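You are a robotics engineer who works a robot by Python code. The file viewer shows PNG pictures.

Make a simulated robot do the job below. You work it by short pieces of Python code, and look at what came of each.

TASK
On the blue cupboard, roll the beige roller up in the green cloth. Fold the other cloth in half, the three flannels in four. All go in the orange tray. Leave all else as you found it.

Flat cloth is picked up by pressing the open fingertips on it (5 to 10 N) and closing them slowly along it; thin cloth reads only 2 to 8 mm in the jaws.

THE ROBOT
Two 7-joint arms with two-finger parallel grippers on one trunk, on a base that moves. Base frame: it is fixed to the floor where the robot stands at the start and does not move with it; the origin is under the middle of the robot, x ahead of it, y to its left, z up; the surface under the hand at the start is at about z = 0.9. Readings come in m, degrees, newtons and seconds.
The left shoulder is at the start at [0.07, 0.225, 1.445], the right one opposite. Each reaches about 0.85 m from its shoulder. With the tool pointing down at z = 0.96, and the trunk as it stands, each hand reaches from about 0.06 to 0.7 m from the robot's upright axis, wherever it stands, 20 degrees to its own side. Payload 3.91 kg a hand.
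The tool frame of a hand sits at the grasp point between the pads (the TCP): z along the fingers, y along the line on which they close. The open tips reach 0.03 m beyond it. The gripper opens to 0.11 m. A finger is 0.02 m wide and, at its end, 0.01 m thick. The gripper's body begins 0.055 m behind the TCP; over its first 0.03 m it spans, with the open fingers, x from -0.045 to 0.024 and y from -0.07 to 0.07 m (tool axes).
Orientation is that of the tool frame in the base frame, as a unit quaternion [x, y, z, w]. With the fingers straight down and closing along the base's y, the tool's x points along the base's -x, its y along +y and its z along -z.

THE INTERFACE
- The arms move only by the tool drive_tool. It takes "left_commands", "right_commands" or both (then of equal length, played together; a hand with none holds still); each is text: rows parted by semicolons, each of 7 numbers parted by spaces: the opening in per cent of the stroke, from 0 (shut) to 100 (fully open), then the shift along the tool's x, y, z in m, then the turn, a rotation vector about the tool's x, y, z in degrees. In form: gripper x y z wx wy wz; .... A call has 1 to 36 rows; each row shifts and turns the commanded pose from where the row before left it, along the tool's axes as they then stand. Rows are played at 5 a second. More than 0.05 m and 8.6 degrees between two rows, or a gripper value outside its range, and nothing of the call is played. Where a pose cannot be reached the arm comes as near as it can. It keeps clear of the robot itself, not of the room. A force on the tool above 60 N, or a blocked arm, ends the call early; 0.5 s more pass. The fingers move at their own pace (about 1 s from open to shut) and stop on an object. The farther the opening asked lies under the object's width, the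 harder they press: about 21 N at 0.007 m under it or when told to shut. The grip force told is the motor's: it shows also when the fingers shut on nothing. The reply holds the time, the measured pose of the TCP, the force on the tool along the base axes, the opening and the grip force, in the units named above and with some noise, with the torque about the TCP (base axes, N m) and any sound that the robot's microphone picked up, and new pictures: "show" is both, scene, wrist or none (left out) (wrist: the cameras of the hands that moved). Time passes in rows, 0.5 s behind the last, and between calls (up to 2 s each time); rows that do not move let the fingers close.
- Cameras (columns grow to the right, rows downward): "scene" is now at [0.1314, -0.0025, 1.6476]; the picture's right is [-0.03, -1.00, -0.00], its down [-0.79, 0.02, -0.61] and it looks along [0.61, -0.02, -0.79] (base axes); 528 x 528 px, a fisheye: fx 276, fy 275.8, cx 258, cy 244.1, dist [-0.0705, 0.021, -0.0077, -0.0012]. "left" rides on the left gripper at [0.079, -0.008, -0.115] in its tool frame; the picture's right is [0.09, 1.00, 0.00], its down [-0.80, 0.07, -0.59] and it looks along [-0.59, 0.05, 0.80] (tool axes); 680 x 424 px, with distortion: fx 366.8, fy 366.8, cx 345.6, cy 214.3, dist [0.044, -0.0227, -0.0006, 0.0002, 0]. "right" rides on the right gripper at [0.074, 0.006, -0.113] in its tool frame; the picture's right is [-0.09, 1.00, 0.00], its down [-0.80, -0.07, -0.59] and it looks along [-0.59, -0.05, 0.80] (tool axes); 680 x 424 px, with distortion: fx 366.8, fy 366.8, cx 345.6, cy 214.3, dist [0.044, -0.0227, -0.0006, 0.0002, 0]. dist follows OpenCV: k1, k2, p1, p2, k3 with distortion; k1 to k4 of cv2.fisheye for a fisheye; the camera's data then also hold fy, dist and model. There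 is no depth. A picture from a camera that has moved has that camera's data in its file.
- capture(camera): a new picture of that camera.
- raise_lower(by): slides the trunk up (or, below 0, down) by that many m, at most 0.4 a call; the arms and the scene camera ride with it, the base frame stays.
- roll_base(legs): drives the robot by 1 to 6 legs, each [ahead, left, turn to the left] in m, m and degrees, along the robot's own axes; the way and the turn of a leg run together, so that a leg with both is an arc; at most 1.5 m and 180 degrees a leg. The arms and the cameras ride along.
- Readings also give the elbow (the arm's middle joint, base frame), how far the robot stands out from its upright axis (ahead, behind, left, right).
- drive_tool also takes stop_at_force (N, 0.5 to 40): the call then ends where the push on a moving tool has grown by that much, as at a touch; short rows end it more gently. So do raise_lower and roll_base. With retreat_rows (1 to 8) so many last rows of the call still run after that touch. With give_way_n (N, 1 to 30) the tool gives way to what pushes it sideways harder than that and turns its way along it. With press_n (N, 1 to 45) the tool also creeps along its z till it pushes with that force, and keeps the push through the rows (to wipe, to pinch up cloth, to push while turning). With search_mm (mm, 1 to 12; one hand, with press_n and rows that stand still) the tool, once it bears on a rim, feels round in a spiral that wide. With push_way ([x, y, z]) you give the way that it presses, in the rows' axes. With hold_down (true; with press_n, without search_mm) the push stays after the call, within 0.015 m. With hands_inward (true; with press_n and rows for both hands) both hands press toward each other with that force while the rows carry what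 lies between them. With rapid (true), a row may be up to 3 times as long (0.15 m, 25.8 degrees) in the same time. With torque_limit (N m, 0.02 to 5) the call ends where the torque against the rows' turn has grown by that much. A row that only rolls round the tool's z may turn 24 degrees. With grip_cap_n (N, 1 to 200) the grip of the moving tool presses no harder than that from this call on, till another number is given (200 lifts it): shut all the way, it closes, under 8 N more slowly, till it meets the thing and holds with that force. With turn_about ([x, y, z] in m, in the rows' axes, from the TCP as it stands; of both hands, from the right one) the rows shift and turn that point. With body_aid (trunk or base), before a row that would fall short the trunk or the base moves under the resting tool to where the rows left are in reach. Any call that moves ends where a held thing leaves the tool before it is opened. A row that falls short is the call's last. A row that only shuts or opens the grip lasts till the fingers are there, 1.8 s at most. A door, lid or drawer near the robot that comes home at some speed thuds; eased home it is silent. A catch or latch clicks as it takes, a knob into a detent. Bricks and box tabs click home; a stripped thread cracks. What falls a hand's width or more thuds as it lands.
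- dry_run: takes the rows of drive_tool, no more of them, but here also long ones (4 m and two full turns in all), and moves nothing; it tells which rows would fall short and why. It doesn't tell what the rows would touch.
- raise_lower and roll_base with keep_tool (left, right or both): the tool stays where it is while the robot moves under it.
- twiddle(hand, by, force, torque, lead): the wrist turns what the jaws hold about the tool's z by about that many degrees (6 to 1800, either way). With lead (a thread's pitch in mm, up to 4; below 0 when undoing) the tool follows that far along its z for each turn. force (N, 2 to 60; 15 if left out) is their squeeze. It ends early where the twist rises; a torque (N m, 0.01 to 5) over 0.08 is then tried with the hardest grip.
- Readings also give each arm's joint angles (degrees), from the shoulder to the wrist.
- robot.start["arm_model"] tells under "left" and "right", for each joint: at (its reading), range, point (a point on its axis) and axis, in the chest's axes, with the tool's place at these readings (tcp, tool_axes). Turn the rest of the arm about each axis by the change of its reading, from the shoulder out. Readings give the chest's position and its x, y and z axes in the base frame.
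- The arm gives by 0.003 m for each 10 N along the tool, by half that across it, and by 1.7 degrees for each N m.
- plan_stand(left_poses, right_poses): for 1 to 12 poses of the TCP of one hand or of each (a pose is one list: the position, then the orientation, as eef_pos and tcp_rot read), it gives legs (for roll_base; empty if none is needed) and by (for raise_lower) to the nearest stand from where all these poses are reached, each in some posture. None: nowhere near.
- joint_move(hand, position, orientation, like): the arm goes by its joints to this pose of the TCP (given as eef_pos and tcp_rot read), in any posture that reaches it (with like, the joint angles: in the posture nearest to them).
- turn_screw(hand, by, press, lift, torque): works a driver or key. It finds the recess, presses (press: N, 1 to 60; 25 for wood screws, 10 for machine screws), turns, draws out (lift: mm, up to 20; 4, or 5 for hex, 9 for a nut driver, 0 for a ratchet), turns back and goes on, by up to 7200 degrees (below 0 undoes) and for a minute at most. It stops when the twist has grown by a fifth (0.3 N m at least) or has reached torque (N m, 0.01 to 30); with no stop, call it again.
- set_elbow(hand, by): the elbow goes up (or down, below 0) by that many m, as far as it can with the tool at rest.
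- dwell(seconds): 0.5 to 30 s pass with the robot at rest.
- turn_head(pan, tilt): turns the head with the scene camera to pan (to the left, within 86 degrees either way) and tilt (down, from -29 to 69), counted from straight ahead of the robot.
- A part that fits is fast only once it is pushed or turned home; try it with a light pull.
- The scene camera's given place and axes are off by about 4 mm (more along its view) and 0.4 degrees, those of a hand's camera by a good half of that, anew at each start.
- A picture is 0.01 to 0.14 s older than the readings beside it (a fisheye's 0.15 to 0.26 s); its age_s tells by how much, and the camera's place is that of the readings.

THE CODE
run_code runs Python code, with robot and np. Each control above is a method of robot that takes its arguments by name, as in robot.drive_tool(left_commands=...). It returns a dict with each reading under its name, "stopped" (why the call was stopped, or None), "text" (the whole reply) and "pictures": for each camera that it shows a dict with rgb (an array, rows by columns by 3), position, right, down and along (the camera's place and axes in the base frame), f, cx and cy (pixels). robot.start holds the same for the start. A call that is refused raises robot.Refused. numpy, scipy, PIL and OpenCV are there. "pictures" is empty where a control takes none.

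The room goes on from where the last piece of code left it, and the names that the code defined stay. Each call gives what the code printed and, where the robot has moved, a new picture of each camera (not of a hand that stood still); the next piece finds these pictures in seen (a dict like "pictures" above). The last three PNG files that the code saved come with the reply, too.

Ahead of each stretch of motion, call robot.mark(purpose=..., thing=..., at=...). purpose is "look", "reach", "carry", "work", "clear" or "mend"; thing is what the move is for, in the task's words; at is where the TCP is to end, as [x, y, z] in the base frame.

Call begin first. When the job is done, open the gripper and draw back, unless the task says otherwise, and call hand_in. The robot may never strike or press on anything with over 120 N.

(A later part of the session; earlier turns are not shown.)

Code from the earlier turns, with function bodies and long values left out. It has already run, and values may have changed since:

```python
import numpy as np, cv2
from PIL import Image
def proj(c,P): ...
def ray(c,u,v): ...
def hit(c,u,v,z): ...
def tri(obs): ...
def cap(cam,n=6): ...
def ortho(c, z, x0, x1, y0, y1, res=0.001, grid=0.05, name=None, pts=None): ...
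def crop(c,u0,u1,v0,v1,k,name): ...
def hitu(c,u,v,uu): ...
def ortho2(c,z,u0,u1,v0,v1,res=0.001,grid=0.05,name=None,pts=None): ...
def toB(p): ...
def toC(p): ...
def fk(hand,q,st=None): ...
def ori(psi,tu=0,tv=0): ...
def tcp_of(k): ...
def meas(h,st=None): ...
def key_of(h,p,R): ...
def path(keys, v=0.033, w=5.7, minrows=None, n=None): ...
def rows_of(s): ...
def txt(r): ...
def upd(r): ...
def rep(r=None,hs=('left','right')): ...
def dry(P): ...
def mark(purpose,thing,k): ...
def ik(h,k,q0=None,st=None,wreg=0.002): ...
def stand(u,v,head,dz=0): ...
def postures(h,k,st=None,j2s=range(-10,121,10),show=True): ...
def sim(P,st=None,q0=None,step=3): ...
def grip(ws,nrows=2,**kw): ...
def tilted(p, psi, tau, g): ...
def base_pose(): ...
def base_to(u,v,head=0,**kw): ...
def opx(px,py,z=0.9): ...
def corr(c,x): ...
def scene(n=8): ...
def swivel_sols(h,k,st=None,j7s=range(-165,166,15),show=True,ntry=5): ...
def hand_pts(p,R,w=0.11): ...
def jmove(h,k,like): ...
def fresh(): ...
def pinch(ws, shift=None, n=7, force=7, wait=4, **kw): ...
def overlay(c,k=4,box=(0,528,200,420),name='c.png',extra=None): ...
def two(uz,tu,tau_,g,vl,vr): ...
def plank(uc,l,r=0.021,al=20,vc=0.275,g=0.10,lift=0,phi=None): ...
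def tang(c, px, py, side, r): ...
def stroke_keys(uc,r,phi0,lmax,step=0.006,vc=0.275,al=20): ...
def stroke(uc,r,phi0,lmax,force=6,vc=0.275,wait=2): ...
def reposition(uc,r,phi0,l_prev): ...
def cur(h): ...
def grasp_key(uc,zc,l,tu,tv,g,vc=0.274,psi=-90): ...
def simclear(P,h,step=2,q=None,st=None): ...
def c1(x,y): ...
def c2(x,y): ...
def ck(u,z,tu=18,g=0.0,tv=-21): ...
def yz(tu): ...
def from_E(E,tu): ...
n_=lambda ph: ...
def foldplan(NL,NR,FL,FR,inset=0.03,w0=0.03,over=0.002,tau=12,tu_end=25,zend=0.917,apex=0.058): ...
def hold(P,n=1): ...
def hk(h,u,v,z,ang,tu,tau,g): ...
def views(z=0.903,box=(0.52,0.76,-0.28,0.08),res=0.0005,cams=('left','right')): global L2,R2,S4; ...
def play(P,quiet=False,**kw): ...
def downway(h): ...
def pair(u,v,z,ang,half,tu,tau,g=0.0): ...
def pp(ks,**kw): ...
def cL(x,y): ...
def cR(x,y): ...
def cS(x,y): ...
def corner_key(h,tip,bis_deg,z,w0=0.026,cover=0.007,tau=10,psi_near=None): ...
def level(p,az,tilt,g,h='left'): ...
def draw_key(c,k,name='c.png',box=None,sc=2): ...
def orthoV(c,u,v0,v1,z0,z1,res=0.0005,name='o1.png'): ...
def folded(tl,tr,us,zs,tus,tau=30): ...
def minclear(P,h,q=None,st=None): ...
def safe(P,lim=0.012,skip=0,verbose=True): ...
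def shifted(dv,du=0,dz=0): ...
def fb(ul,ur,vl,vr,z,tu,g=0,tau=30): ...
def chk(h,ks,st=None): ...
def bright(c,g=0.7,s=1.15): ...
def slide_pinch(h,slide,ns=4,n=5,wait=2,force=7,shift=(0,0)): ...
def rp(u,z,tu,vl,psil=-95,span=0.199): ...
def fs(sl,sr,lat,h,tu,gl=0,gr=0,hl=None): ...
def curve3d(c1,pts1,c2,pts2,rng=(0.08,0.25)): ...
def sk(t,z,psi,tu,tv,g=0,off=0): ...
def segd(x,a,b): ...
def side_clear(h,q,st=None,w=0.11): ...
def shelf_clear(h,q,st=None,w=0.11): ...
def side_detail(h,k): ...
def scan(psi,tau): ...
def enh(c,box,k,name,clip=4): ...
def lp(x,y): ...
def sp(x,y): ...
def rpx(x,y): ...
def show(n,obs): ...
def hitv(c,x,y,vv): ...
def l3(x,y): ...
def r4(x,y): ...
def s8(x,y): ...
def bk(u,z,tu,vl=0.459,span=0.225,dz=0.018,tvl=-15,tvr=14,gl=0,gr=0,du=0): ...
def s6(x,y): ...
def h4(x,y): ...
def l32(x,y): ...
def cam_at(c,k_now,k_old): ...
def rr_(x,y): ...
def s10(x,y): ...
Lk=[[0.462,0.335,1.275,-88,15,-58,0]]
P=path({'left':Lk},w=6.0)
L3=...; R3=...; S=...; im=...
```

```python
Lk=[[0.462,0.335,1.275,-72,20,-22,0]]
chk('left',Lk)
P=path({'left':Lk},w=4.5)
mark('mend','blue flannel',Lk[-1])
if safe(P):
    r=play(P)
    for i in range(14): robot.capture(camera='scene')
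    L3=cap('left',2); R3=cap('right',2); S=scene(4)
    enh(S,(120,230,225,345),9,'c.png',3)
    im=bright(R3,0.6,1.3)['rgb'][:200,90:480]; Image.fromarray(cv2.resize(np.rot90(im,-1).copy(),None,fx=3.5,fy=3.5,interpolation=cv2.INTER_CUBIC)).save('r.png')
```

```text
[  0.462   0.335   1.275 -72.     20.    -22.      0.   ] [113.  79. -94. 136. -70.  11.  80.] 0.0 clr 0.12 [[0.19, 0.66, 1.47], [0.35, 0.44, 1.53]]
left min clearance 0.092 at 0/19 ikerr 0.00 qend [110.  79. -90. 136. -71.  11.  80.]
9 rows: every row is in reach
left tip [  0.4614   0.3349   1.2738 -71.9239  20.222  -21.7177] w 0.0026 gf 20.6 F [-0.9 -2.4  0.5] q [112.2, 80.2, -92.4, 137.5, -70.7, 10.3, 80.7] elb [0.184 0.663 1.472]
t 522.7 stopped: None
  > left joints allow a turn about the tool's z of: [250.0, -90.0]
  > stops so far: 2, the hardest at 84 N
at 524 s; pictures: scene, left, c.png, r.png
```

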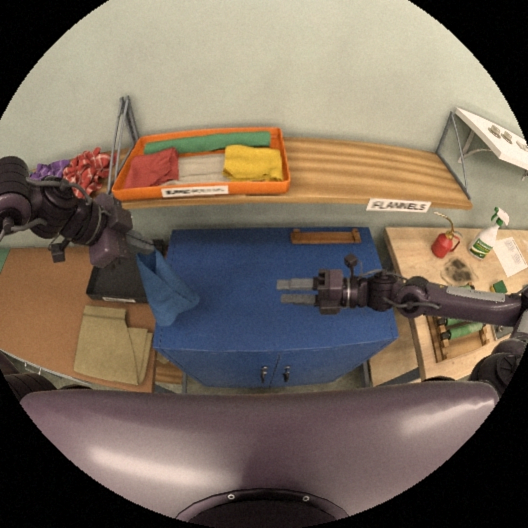

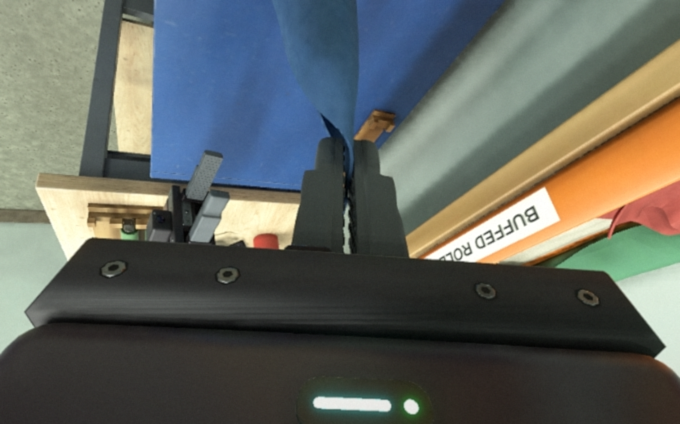

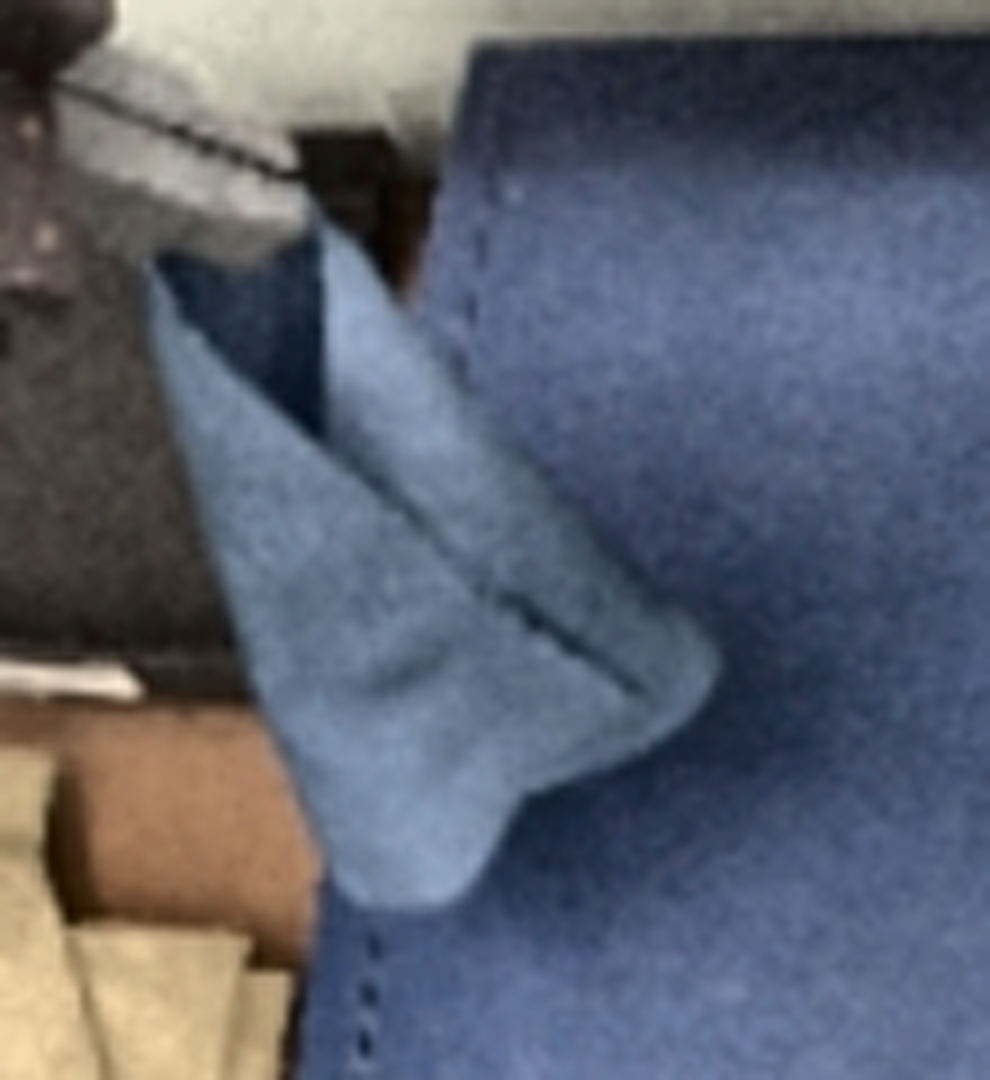

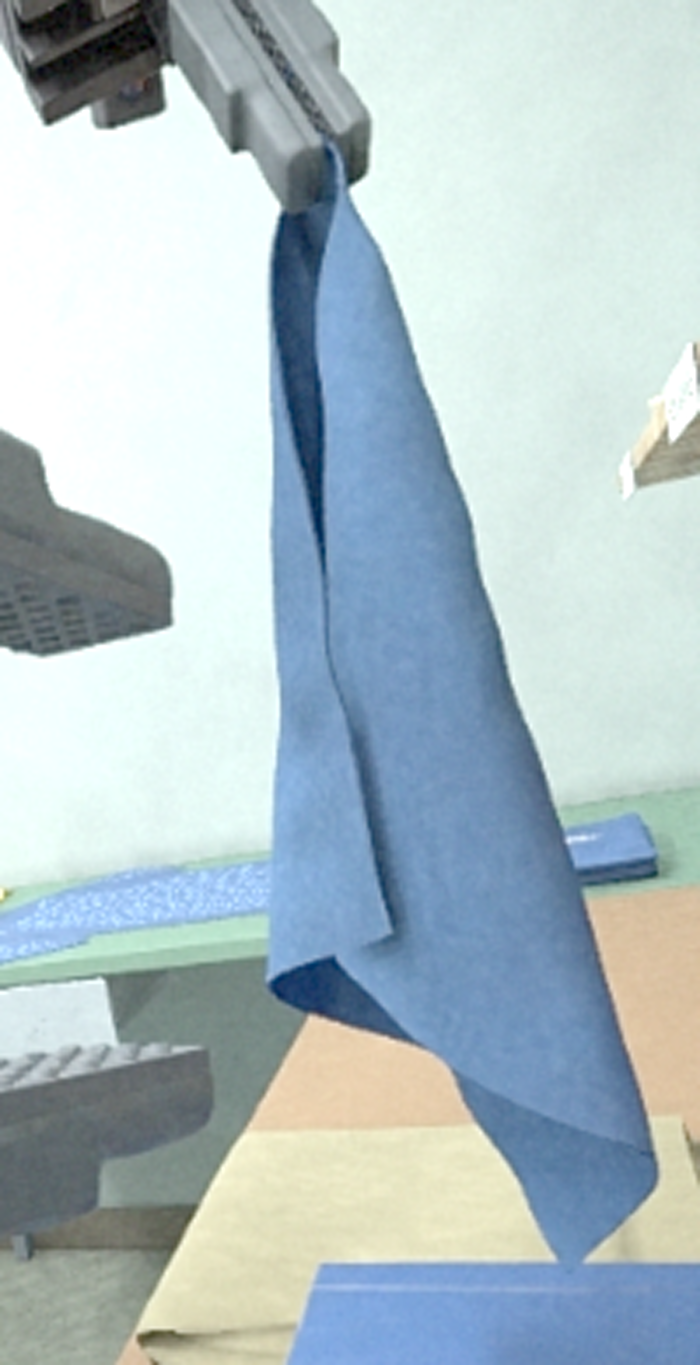

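```python
print(robot.start['arm_model']['left']['range'])
for psi in(30,55):
  for tv in(-30,-10,10):
    print('psi',psi,'tv',tv)
    q=None
    k0=cur('left'); k1=np.array([0.44,0.46,1.19,psi,14,tv,0])
    for t in np.linspace(0,1,8): q,e=ik('left',k0+(k1-k0)*t,q)
    for u,z,tu in((0.44,1.19,14),(0.44,1.12,15),(0.52,1.05,24),(0.60,0.98,33),(0.50,0.916,22)):
        q,e=ik('left',[u,0.46,z,psi,tu,tv,0],q); print('  ',u,z,q.round(0),round(e,2),round(shelf_clear('left',q,None,0),3))
```

```text
[[-66.0, 170.0], [-23.0, 147.0], [-147.0, 147.0], [2.0, 144.0], [-84.0, 84.0], [-115.0, 115.0], [-172.0, 172.0]]
psi 30 tv -30
   0.44 1.19 [ 103.   99. -103.  121.  -66.   20.  146.] 0.0 0.108
   0.44 1.12 [  97.   98. -112.  119.  -53.   15.  141.] 0.0 0.105
   0.52 1.05 [  86.   83. -118.  104.  -27.   13.  140.] 0.0 0.073
   0.6 0.98 [  71.   66. -116.   84.   -4.   14.  142.] 0.0 0.089
   0.5 0.916 [  66.   68. -121.   87.   -6.   15.  140.] 0.0 0.167
psi 30 tv -10
   0.44 1.19 [105.  91. -99. 130. -77.   3. 160.] 0.0 0.107
   0.44 1.12 [  97.   91. -107.  128.  -64.   -7.  154.] 0.0 0.105
   0.52 1.05 [  87.   79. -113.  113.  -39.  -14.  146.] 0.0 0.071
   0.6 0.98 [  75.   65. -116.   94.  -16.  -14.  141.] 0.0 0.077
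   0.5 0.916 [  70.   67. -120.   98.  -18.  -14.  141.] 0.0 0.154
psi 30 tv 10
   0.44 1.19 [ 124.   76. -120.  133.  -84.   -8.  172.] 1.64 0.102
   0.44 1.12 [ 74.  76. -83. 130. -84. -26. 172.] 0.63 0.106
   0.52 1.05 [ 67.  68. -89. 115. -62. -40. 158.] 0.0 0.077
   0.6 0.98 [ 63.  59. -98.  97. -32. -41. 140.] 0.0 0.078
   0.5 0.916 [  57.   60. -101.  100.  -35.  -42.  145.] 0.0 0.138
psi 55 tv -30
   0.44 1.19 [ 104.   99. -103.  121.  -66.   20.  171.] 0.0 0.093
   0.44 1.12 [  97.   98. -112.  119.  -53.   15.  166.] 0.0 0.098
   0.52 1.05 [  86.   83. -118.  104.  -26.   13.  165.] 0.0 0.074
   0.6 0.98 [  71.   66. -116.   84.   -4.   14.  167.] 0.0 0.089
   0.5 0.916 [  66.   68. -121.   87.   -6.   15.  165.] 0.0 0.167
psi 55 tv -10
   0.44 1.19 [ 157.  103. -147.  128.  -84.    0.  172.] 2.51 0.102
   0.44 1.12 [ 139.   98. -147.  127.  -66.   -8.  172.] 1.21 0.1
   0.52 1.05 [  97.   78. -125.  114.  -37.  -13.  172.] 0.01 0.064
   0.6 0.98 [  82.   63. -126.   95.  -13.  -13.  169.] 0.0 0.077
   0.5 0.916 [  77.   65. -130.   98.  -15.  -13.  169.] 0.0 0.153
psi 55 tv 10
   0.44 1.19 [ 154.   99. -147.  135.  -83.  -14.  172.] 6.37 0.111
   0.44 1.12 [ 134.   95. -147.  134.  -65.  -27.  172.] 5.01 0.115
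   0.52 1.05 [ 25.  60. -37. 113. -74. -50. 172.] 0.02 0.065
   0.6 0.98 [ 29.  56. -54.  97. -33. -49. 143.] 0.0 0.076
   0.5 0.916 [ 21.  58. -56. 100. -38. -49. 150.] 0.0 0.154
at 524 s; pictures: none, as the robot has not moved
```

```python
def rr_(x,y): return (90+y/3.5-0.5,199.5-x/3.5)
def s9(x,y): return (120+x/9-0.5,225+y/9-0.5)
G=cur('left')[:3]
show('D',[(R3,*rr_(392,935)),(S,*s9(645,692))])
show('lobe',[(R3,*rr_(268,985)),(S,*s9(410,912))])
show('cross',[(R3,*rr_(335,957)),(S,*s9(525,797))])
show('right lobe',[(R3,*rr_(655,1160)),(S,*s9(722,660))])
for nm,px in(('D',(392,935)),('h1',(350,740)),('h2',(327,640)),('cross',(335,957))):
    for vv in(0.27,0.285,0.30,0.32):
        p=hitv(R3,*rr_(*px),vv); print(nm,p.round(3),np.linalg.norm(p-G).round(3),((proj(S,toB(p))+0.5-[120,225])*9).round())
```

```text
D [0.451 0.289 1.072] [array([-1. , -1.3]), array([0.1, 0.6])] dist 0.207
lobe [0.398 0.358 1.043] [array([0.3, 0.5]), array([-0.1, -0.3])] dist 0.24
cross [0.428 0.324 1.058] [array([0.3, 0.5]), array([-0.1, -0.2])] dist 0.218
right lobe [0.499 0.286 1.006] [array([2.2, 3.8]), array([-0.3, -1.4])] dist 0.275
D [0.452 0.27  1.075] 0.209 [716. 688.]
D [0.45  0.285 1.072] 0.208 [662. 700.]
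D [0.448 0.3   1.069] 0.209 [609. 711.]
D [0.445 0.32  1.064] 0.211 [539. 725.]
h1 [0.45  0.27  1.125] 0.163 [677. 606.]
h1 [0.448 0.285 1.124] 0.158 [618. 615.]
h1 [0.446 0.3   1.123] 0.156 [559. 624.]
h1 [0.443 0.32  1.122] 0.154 [482. 635.]
h2 [0.449 0.27  1.15 ] 0.14 [656. 562.]
h2 [0.447 0.285 1.15 ] 0.134 [593. 569.]
h2 [0.445 0.3   1.15 ] 0.13 [531. 576.]
h2 [0.442 0.32  1.15 ] 0.126 [449. 585.]
cross [0.438 0.27  1.071] 0.214 [715. 745.]
cross [0.435 0.285 1.068] 0.214 [660. 759.]
cross [0.432 0.3   1.064] 0.214 [607. 772.]
cross [0.429 0.32  1.06 ] 0.217 [537. 789.]
at 524 s; pictures: none, as the robot has not moved
```

```python
rk=tilted([0.456,0.232,1.084],108,93,0.04)
rg=tilted([0.427,0.306,1.084],108,93,0.04)
R_old=R3
chk('right',[rk,rg])
P=path({'right':[[0.452,0.16,1.10,140,-8,84,0.045],rk]},w=7)
mark('reach','blue flannel',rk)
if safe(P):
    r=play(P)
    R3=cap('right',3); S=scene(4)
    enh(S,(120,230,225,345),9,'c.png',3)
    enh(R3,(130,530,0,260),3,'r.png',2.5)
```

```text
[  0.456   0.232   1.084 108.    -28.739  88.448   0.04 ] [ 47.  27. -83.  69. -31.  61.  26.] 0.0 clr 0.097 [[0.32, -0.2, 1.26], [0.51, -0.02, 1.13]]
[  0.427   0.306   1.084 108.    -28.739  88.448   0.04 ] [ 44.  20. -82.  70. -28.  52.  27.] 0.0 clr 0.119 [[0.32, -0.16, 1.24], [0.48, 0.04, 1.12]]
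right min clearance 0.085 at 0/29 ikerr 0.00 qend [ 49.  28. -87.  70. -24.  61.  31.]
14 rows: every row is in reach
right tip [  0.4553   0.2322   1.0838 108.1009 -28.9161  88.4521] w 0.0399 gf 0.0 F [-1.7 -0.6  4.9] q [47.8, 28.5, -85.8, 71.3, -26.4, 60.7, 28.9] elb [ 0.325 -0.204  1.264]
t 528.4 stopped: None
  > right joints allow a turn about the tool's z of: [180.0, -270.0]
  > stops so far: 2, the hardest at 84 N
at 528 s; pictures: scene, right, c.png, r.png
```

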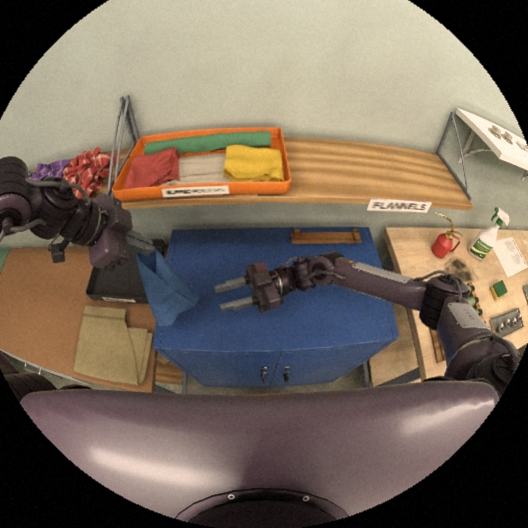

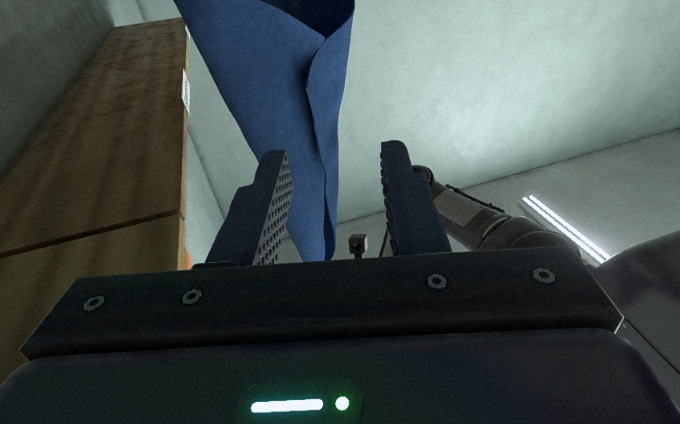

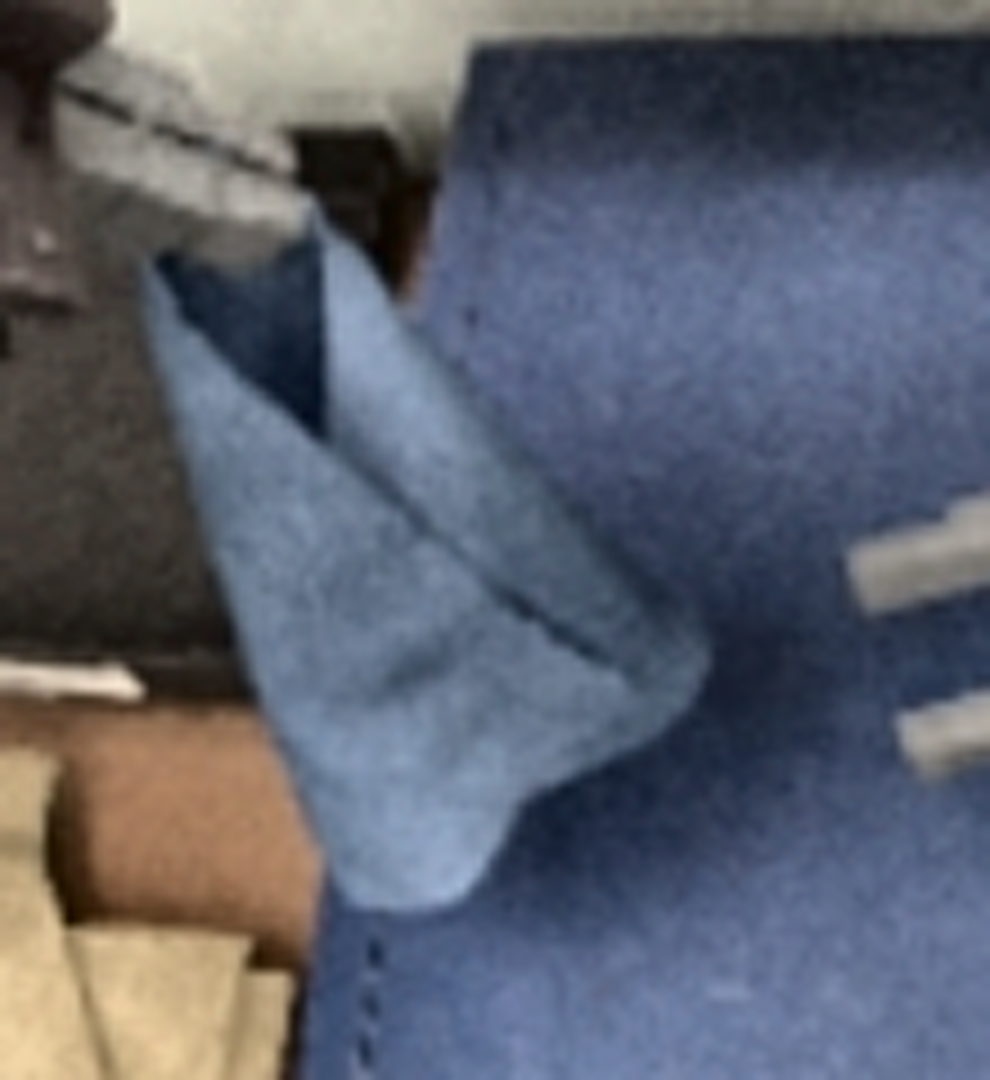

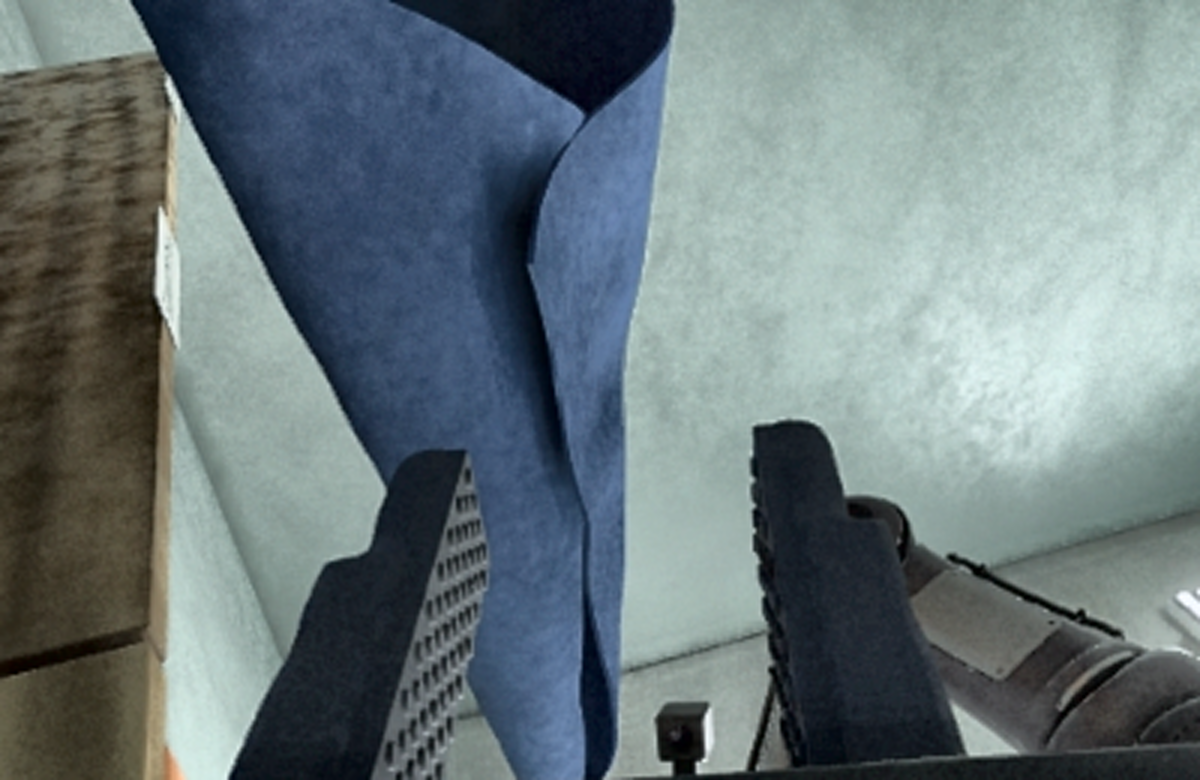

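```python
def r3(x,y): return (130+x/3-0.5,y/3-0.5)
show('D',[(R3,*r3(529,266)),(R_old,*rr_(392,935))])
show('D',[(R3,*r3(529,266)),(S,*s9(632,686))])
show('cross',[(R3,*r3(587,117)),(R_old,*rr_(335,957))])
show('cross',[(R3,*r3(587,117)),(S,*s9(520,800))])
Dp=toC(tri([(R3,*r3(529,266)),(S,*s9(632,686)),(R_old,*rr_(392,935))])[0]); print(Dp)
for px in((535,215),(555,165),(587,117)):
    print(px,[toC(hit(R3,*r3(*px),z)).round(4).tolist() for z in(Dp[2]-0.003,Dp[2]-0.007,Dp[2]-0.012)])
for px in((548,370),(565,450),(587,520)):
    print(px,[hitv(R3,*r3(*px),vv).round(4).tolist() for vv in(0.295,0.305)])
```

```text
D [0.452 0.294 1.07 ] [array([ 4.5, -1. ]), array([-0.6, -2.7])] dist 0.208
D [0.455 0.294 1.071] [array([-0.8,  0.6]), array([0. , 0.2])] dist 0.207
cross [0.428 0.332 1.057] [array([ 3. , -0.9]), array([-0.6, -1.7])] dist 0.219
cross [0.43  0.327 1.055] [array([ 2.8, -2. ]), array([-0.1, -0.8])] dist 0.221
[0.4526 0.294  1.0707]
(535, 215) [[0.4479, 0.3127, 1.0677], [0.4503, 0.3004, 1.0637], [0.4533, 0.2851, 1.0587]]
(555, 165) [[0.4364, 0.3413, 1.0677], [0.4394, 0.3274, 1.0637], [0.4432, 0.31, 1.0587]]
(587, 117) [[0.4201, 0.3732, 1.0677], [0.4241, 0.3575, 1.0637], [0.429, 0.3379, 1.0587]]
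(548, 370) [[0.4535, 0.295, 1.091], [0.4517, 0.305, 1.0957]]
(565, 450) [[0.4527, 0.295, 1.1089], [0.4508, 0.305, 1.1145]]
(587, 520) [[0.4503, 0.295, 1.1267], [0.4483, 0.305, 1.1333]]
at 528 s; pictures: none, as the robot has not moved
```

```python
f=np.array([-0.309,0.951]); n=np.array([0.951,0.309])
def rkey(nn,ff,z,g): p=nn*n+ff*f; return tilted([p[0],p[1],z],108,93,g)
P=path({'right':[rkey(0.509,0.13,1.083,0.04),rkey(0.508,0.161,1.083,0.04)]},v=[0.02,0.011])
mark('reach','blue flannel',rkey(0.508,0.161,1.083,0.04))
if safe(P):
    r=play(P)
    R3=cap('right',3); enh(R3,(130,530,0,260),3,'r.png',2.5)
```

```text
right min clearance 0.101 at 0/13 ikerr 0.00 qend [ 46.  19. -85.  69. -24.  53.  30.]
6 rows: every row is in reach
right tip [  0.4333   0.3106   1.0824 108.2423 -29.1244  88.5005] w 0.0399 gf 0.0 F [ 0.7 -2.6  2.2] q [45.2, 19.5, -84.6, 69.6, -24.8, 53.0, 29.7] elb [ 0.328 -0.16   1.244]
t 530.0 stopped: None
  > right joints allow a turn about the tool's z of: [180.0, -270.0]
  > stops so far: 2, the hardest at 84 N
at 530 s; pictures: scene, right, r.png
```

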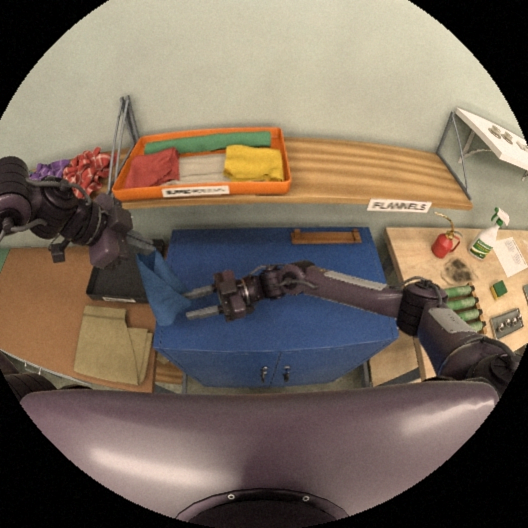

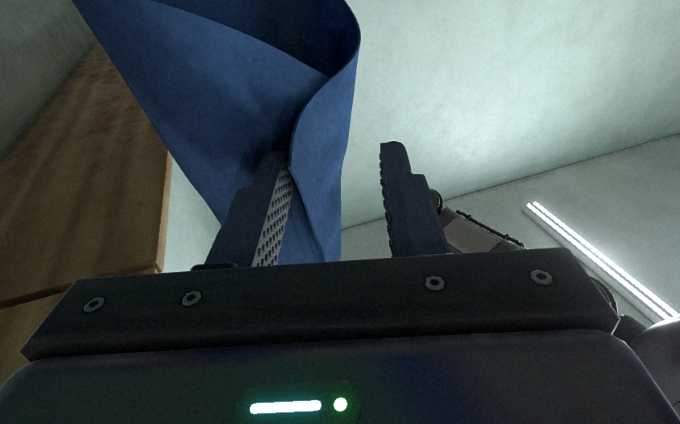

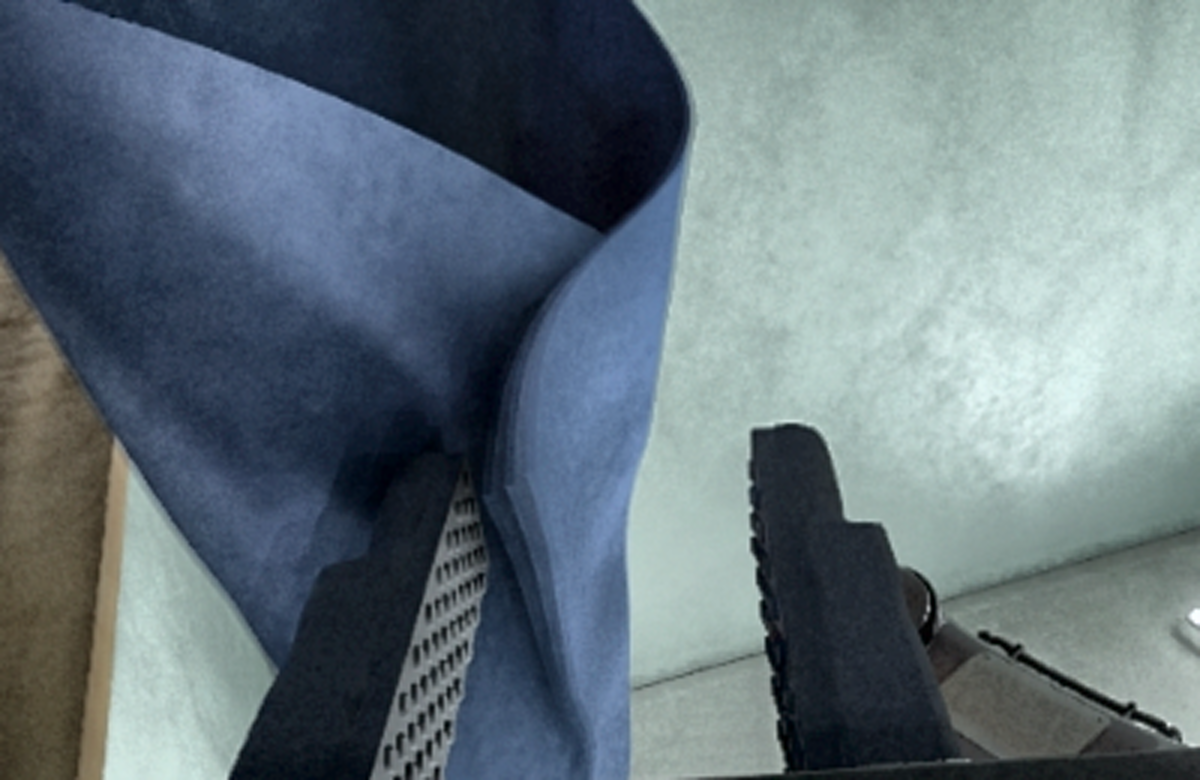

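```python
for i in range(6): robot.capture(camera='scene')
R3=cap('right',1); enh(R3,(130,530,0,260),3,'r.png',2.5)
S=scene(4); enh(S,(150,230,265,335),12,'c.png',3)
p,R=tcp_of(cur('right'))
for z in(1.069,1.071,1.073,1.075):
    q=toC(hit(R3,*r3(495,490),z)); print(q.round(4),(R.T@(q-p)).round(4))
```

```text
[0.4541 0.2995 1.069 ] [ 0.0124 -0.0163  0.0123]
[0.4538 0.3029 1.071 ] [ 0.0106 -0.017   0.0157]
[0.4534 0.3063 1.073 ] [ 0.0088 -0.0177  0.0192]
[0.453  0.3097 1.075 ] [ 0.007  -0.0184  0.0226]
at 532 s; pictures: r.png, c.png
```

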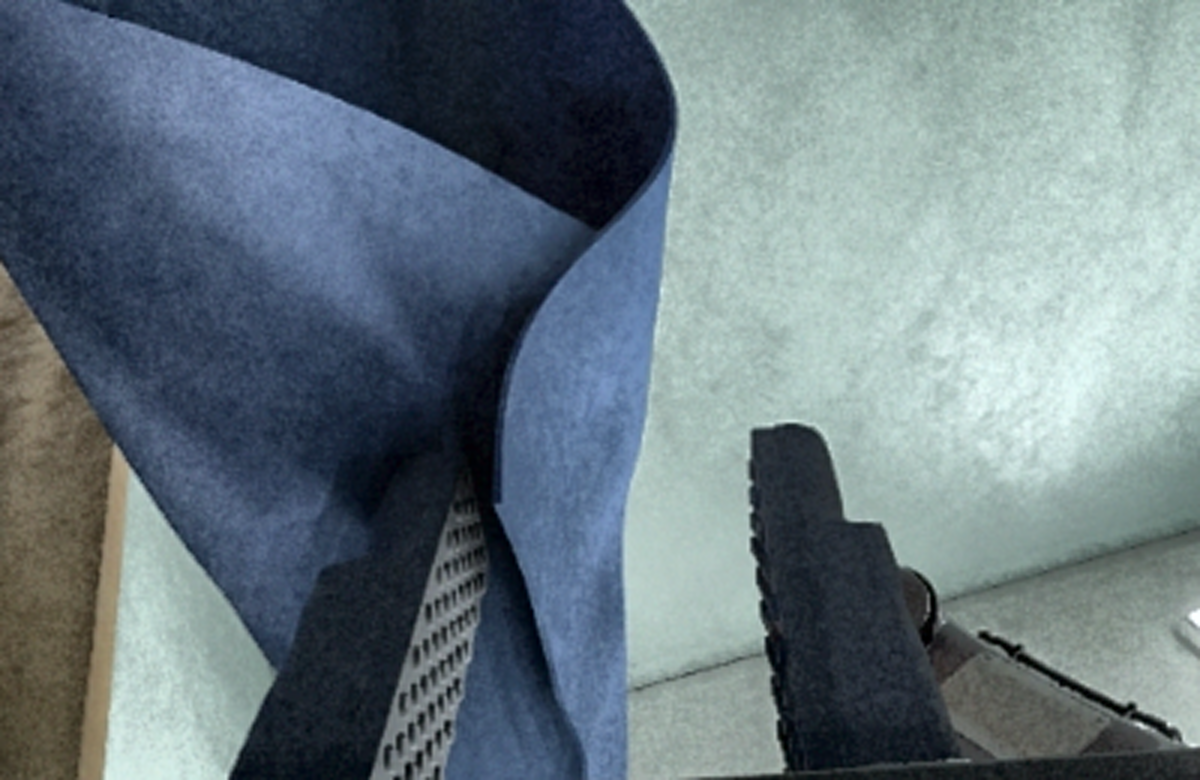

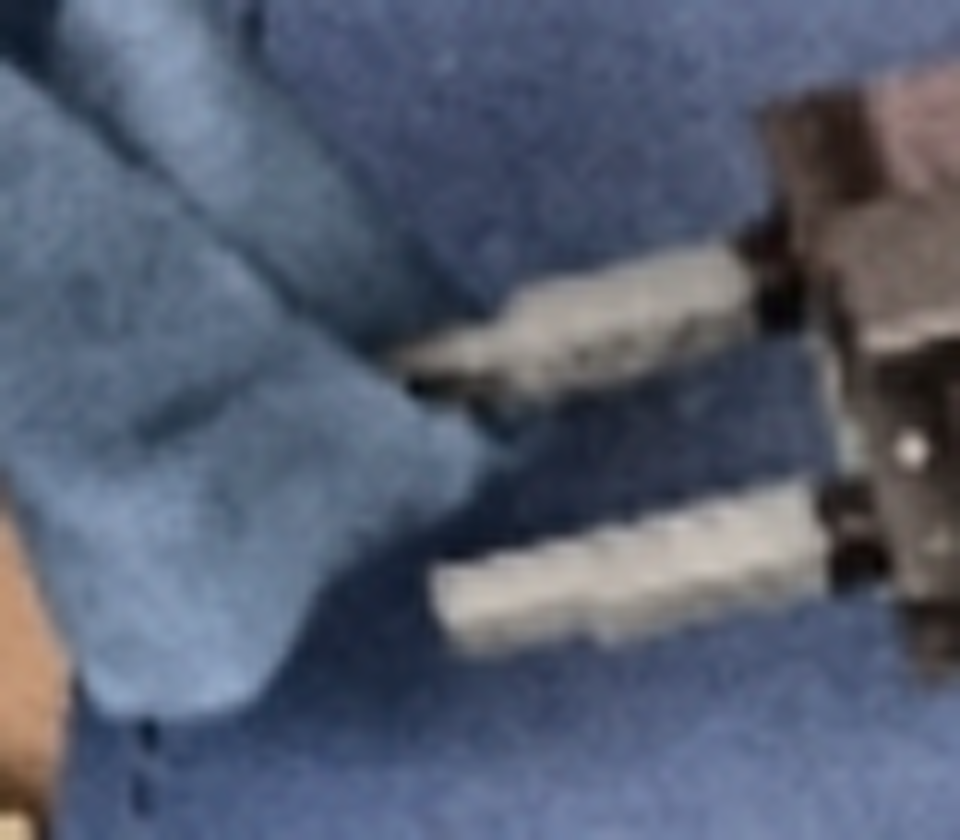

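```python
k=cur('right'); k3=np.array(rkey(0.516,0.167,1.083,0))
s=np.array([k+(k3-k)*t for t in np.linspace(0,1,6)]+[k3]*2)
r=play({'right':s})
R3=cap('right',2); enh(R3,(130,530,0,260),3,'r.png',2.5)
```

```text
right tip [  0.4391   0.3179   1.0832 107.9075 -28.547   88.2647] w 0.002 gf 21.2 F [-3.1 -0.8  4.2] q [45.6, 18.1, -84.5, 68.2, -24.9, 52.7, 30.0] elb [ 0.331 -0.152  1.244]
t 533.4 stopped: None
  > right joints allow a turn about the tool's z of: [180.0, -270.0]
  > stops so far: 2, the hardest at 84 N
at 534 s; pictures: scene, right, r.png
```

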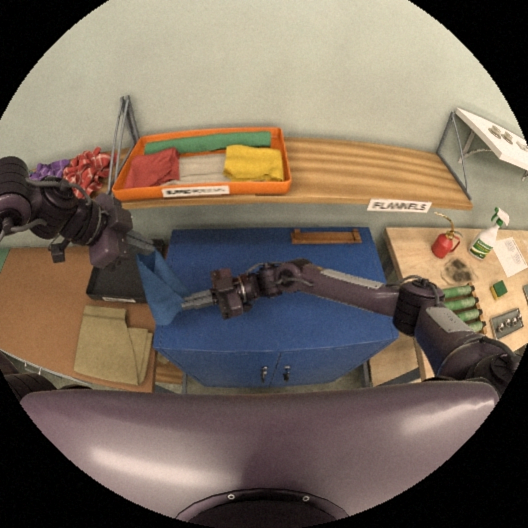

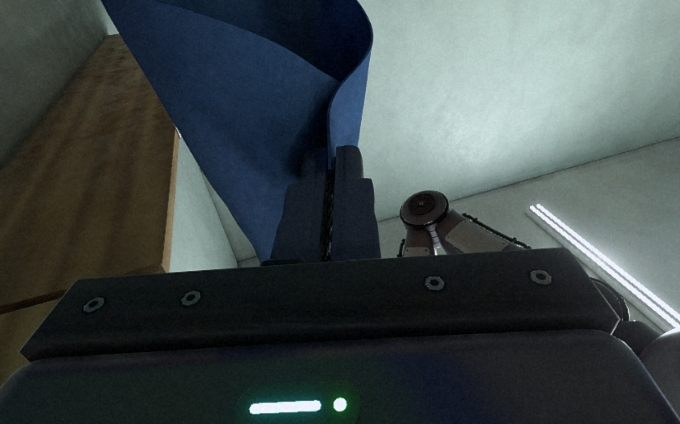

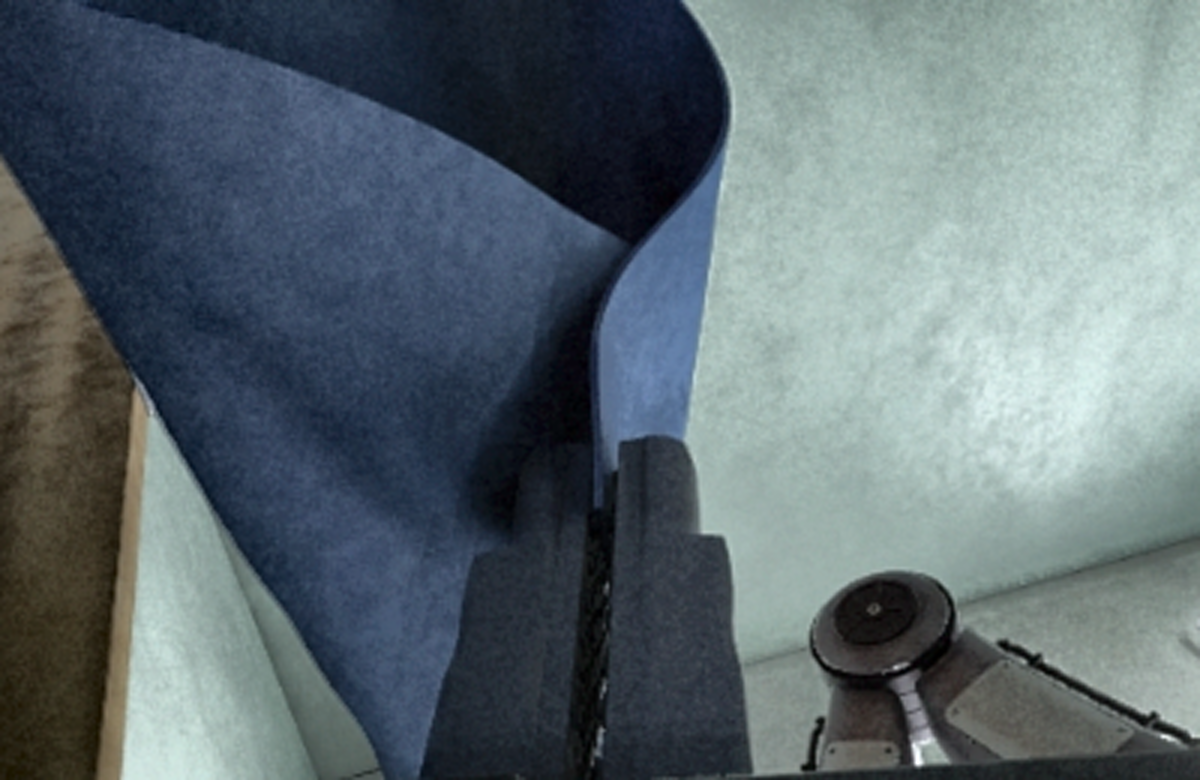

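```python
Lk=[[0.458,0.365,1.262,-42,19,-23,0],[0.45,0.41,1.228,0,17,-25,0],[0.44,0.455,1.18,45,14,-27,0]]
Rk=[[0.436,0.285,1.092,103,-15,76,0],[0.435,0.252,1.128,97,0,52,0],[0.44,0.255,1.198,90,14,22,0]]
P=path({'right':Rk,'left':Lk},v=0.028,w=6.5)
print(np.linalg.norm(P['left'][:,:3]-P['right'][:,:3],axis=1).round(3))
mark('work','blue flannel',Lk[-1])
if safe(P):
    r=play(P)
    for i in range(10): robot.capture(camera='scene')
    S=scene(3); enh(S,(90,270,220,350),6,'c.png',2.5)
    R3=cap('right',2); L3=cap('left',2)
    enh(R3,(130,530,0,260),3,'r.png',2.5); enh(L3,(130,530,0,260),3,'l.png',2.5)
```

```text
[0.193 0.191 0.19  0.189 0.189 0.189 0.189 0.188 0.188 0.188 0.189 0.188 0.187 0.185 0.185 0.186 0.189 0.193 0.198 0.201]
right min clearance 0.083 at 15/39 ikerr 0.00 qend [ 84.  15. -80. 113. -79. -19.  95.]
left min clearance 0.095 at 38/39 ikerr 0.00 qend [ 103.   98. -103.  124.  -66.   16.  163.]
19 rows: every row is in reach
right tip [ 0.4396  0.2557  1.1983 90.2705 13.8933 22.0107] w 0.002 gf 20.6 F [-1.4 -0.8  2.3] q [88.2, 15.0, -84.3, 114.7, -75.6, -16.6, 96.7] elb [ 0.416 -0.137  1.44 ]
left tip [  0.4399   0.4553   1.1797  45.2239  13.9105 -26.9797] w 0.0026 gf 20.6 F [ 0.7 -4.1  3.9] q [104.3, 99.2, -104.5, 124.3, -66.3, 16.0, 163.3] elb [0.091 0.669 1.435]
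t 538.5 stopped: None
  > left joints allow a turn about the tool's z of: [330.0, -10.0]
  > right joints allow a turn about the tool's z of: [70.0, -300.0]
  > stops so far: 2, the hardest at 84 N
at 539 s; pictures: scene, right, left, c.png, r.png, l.png
```

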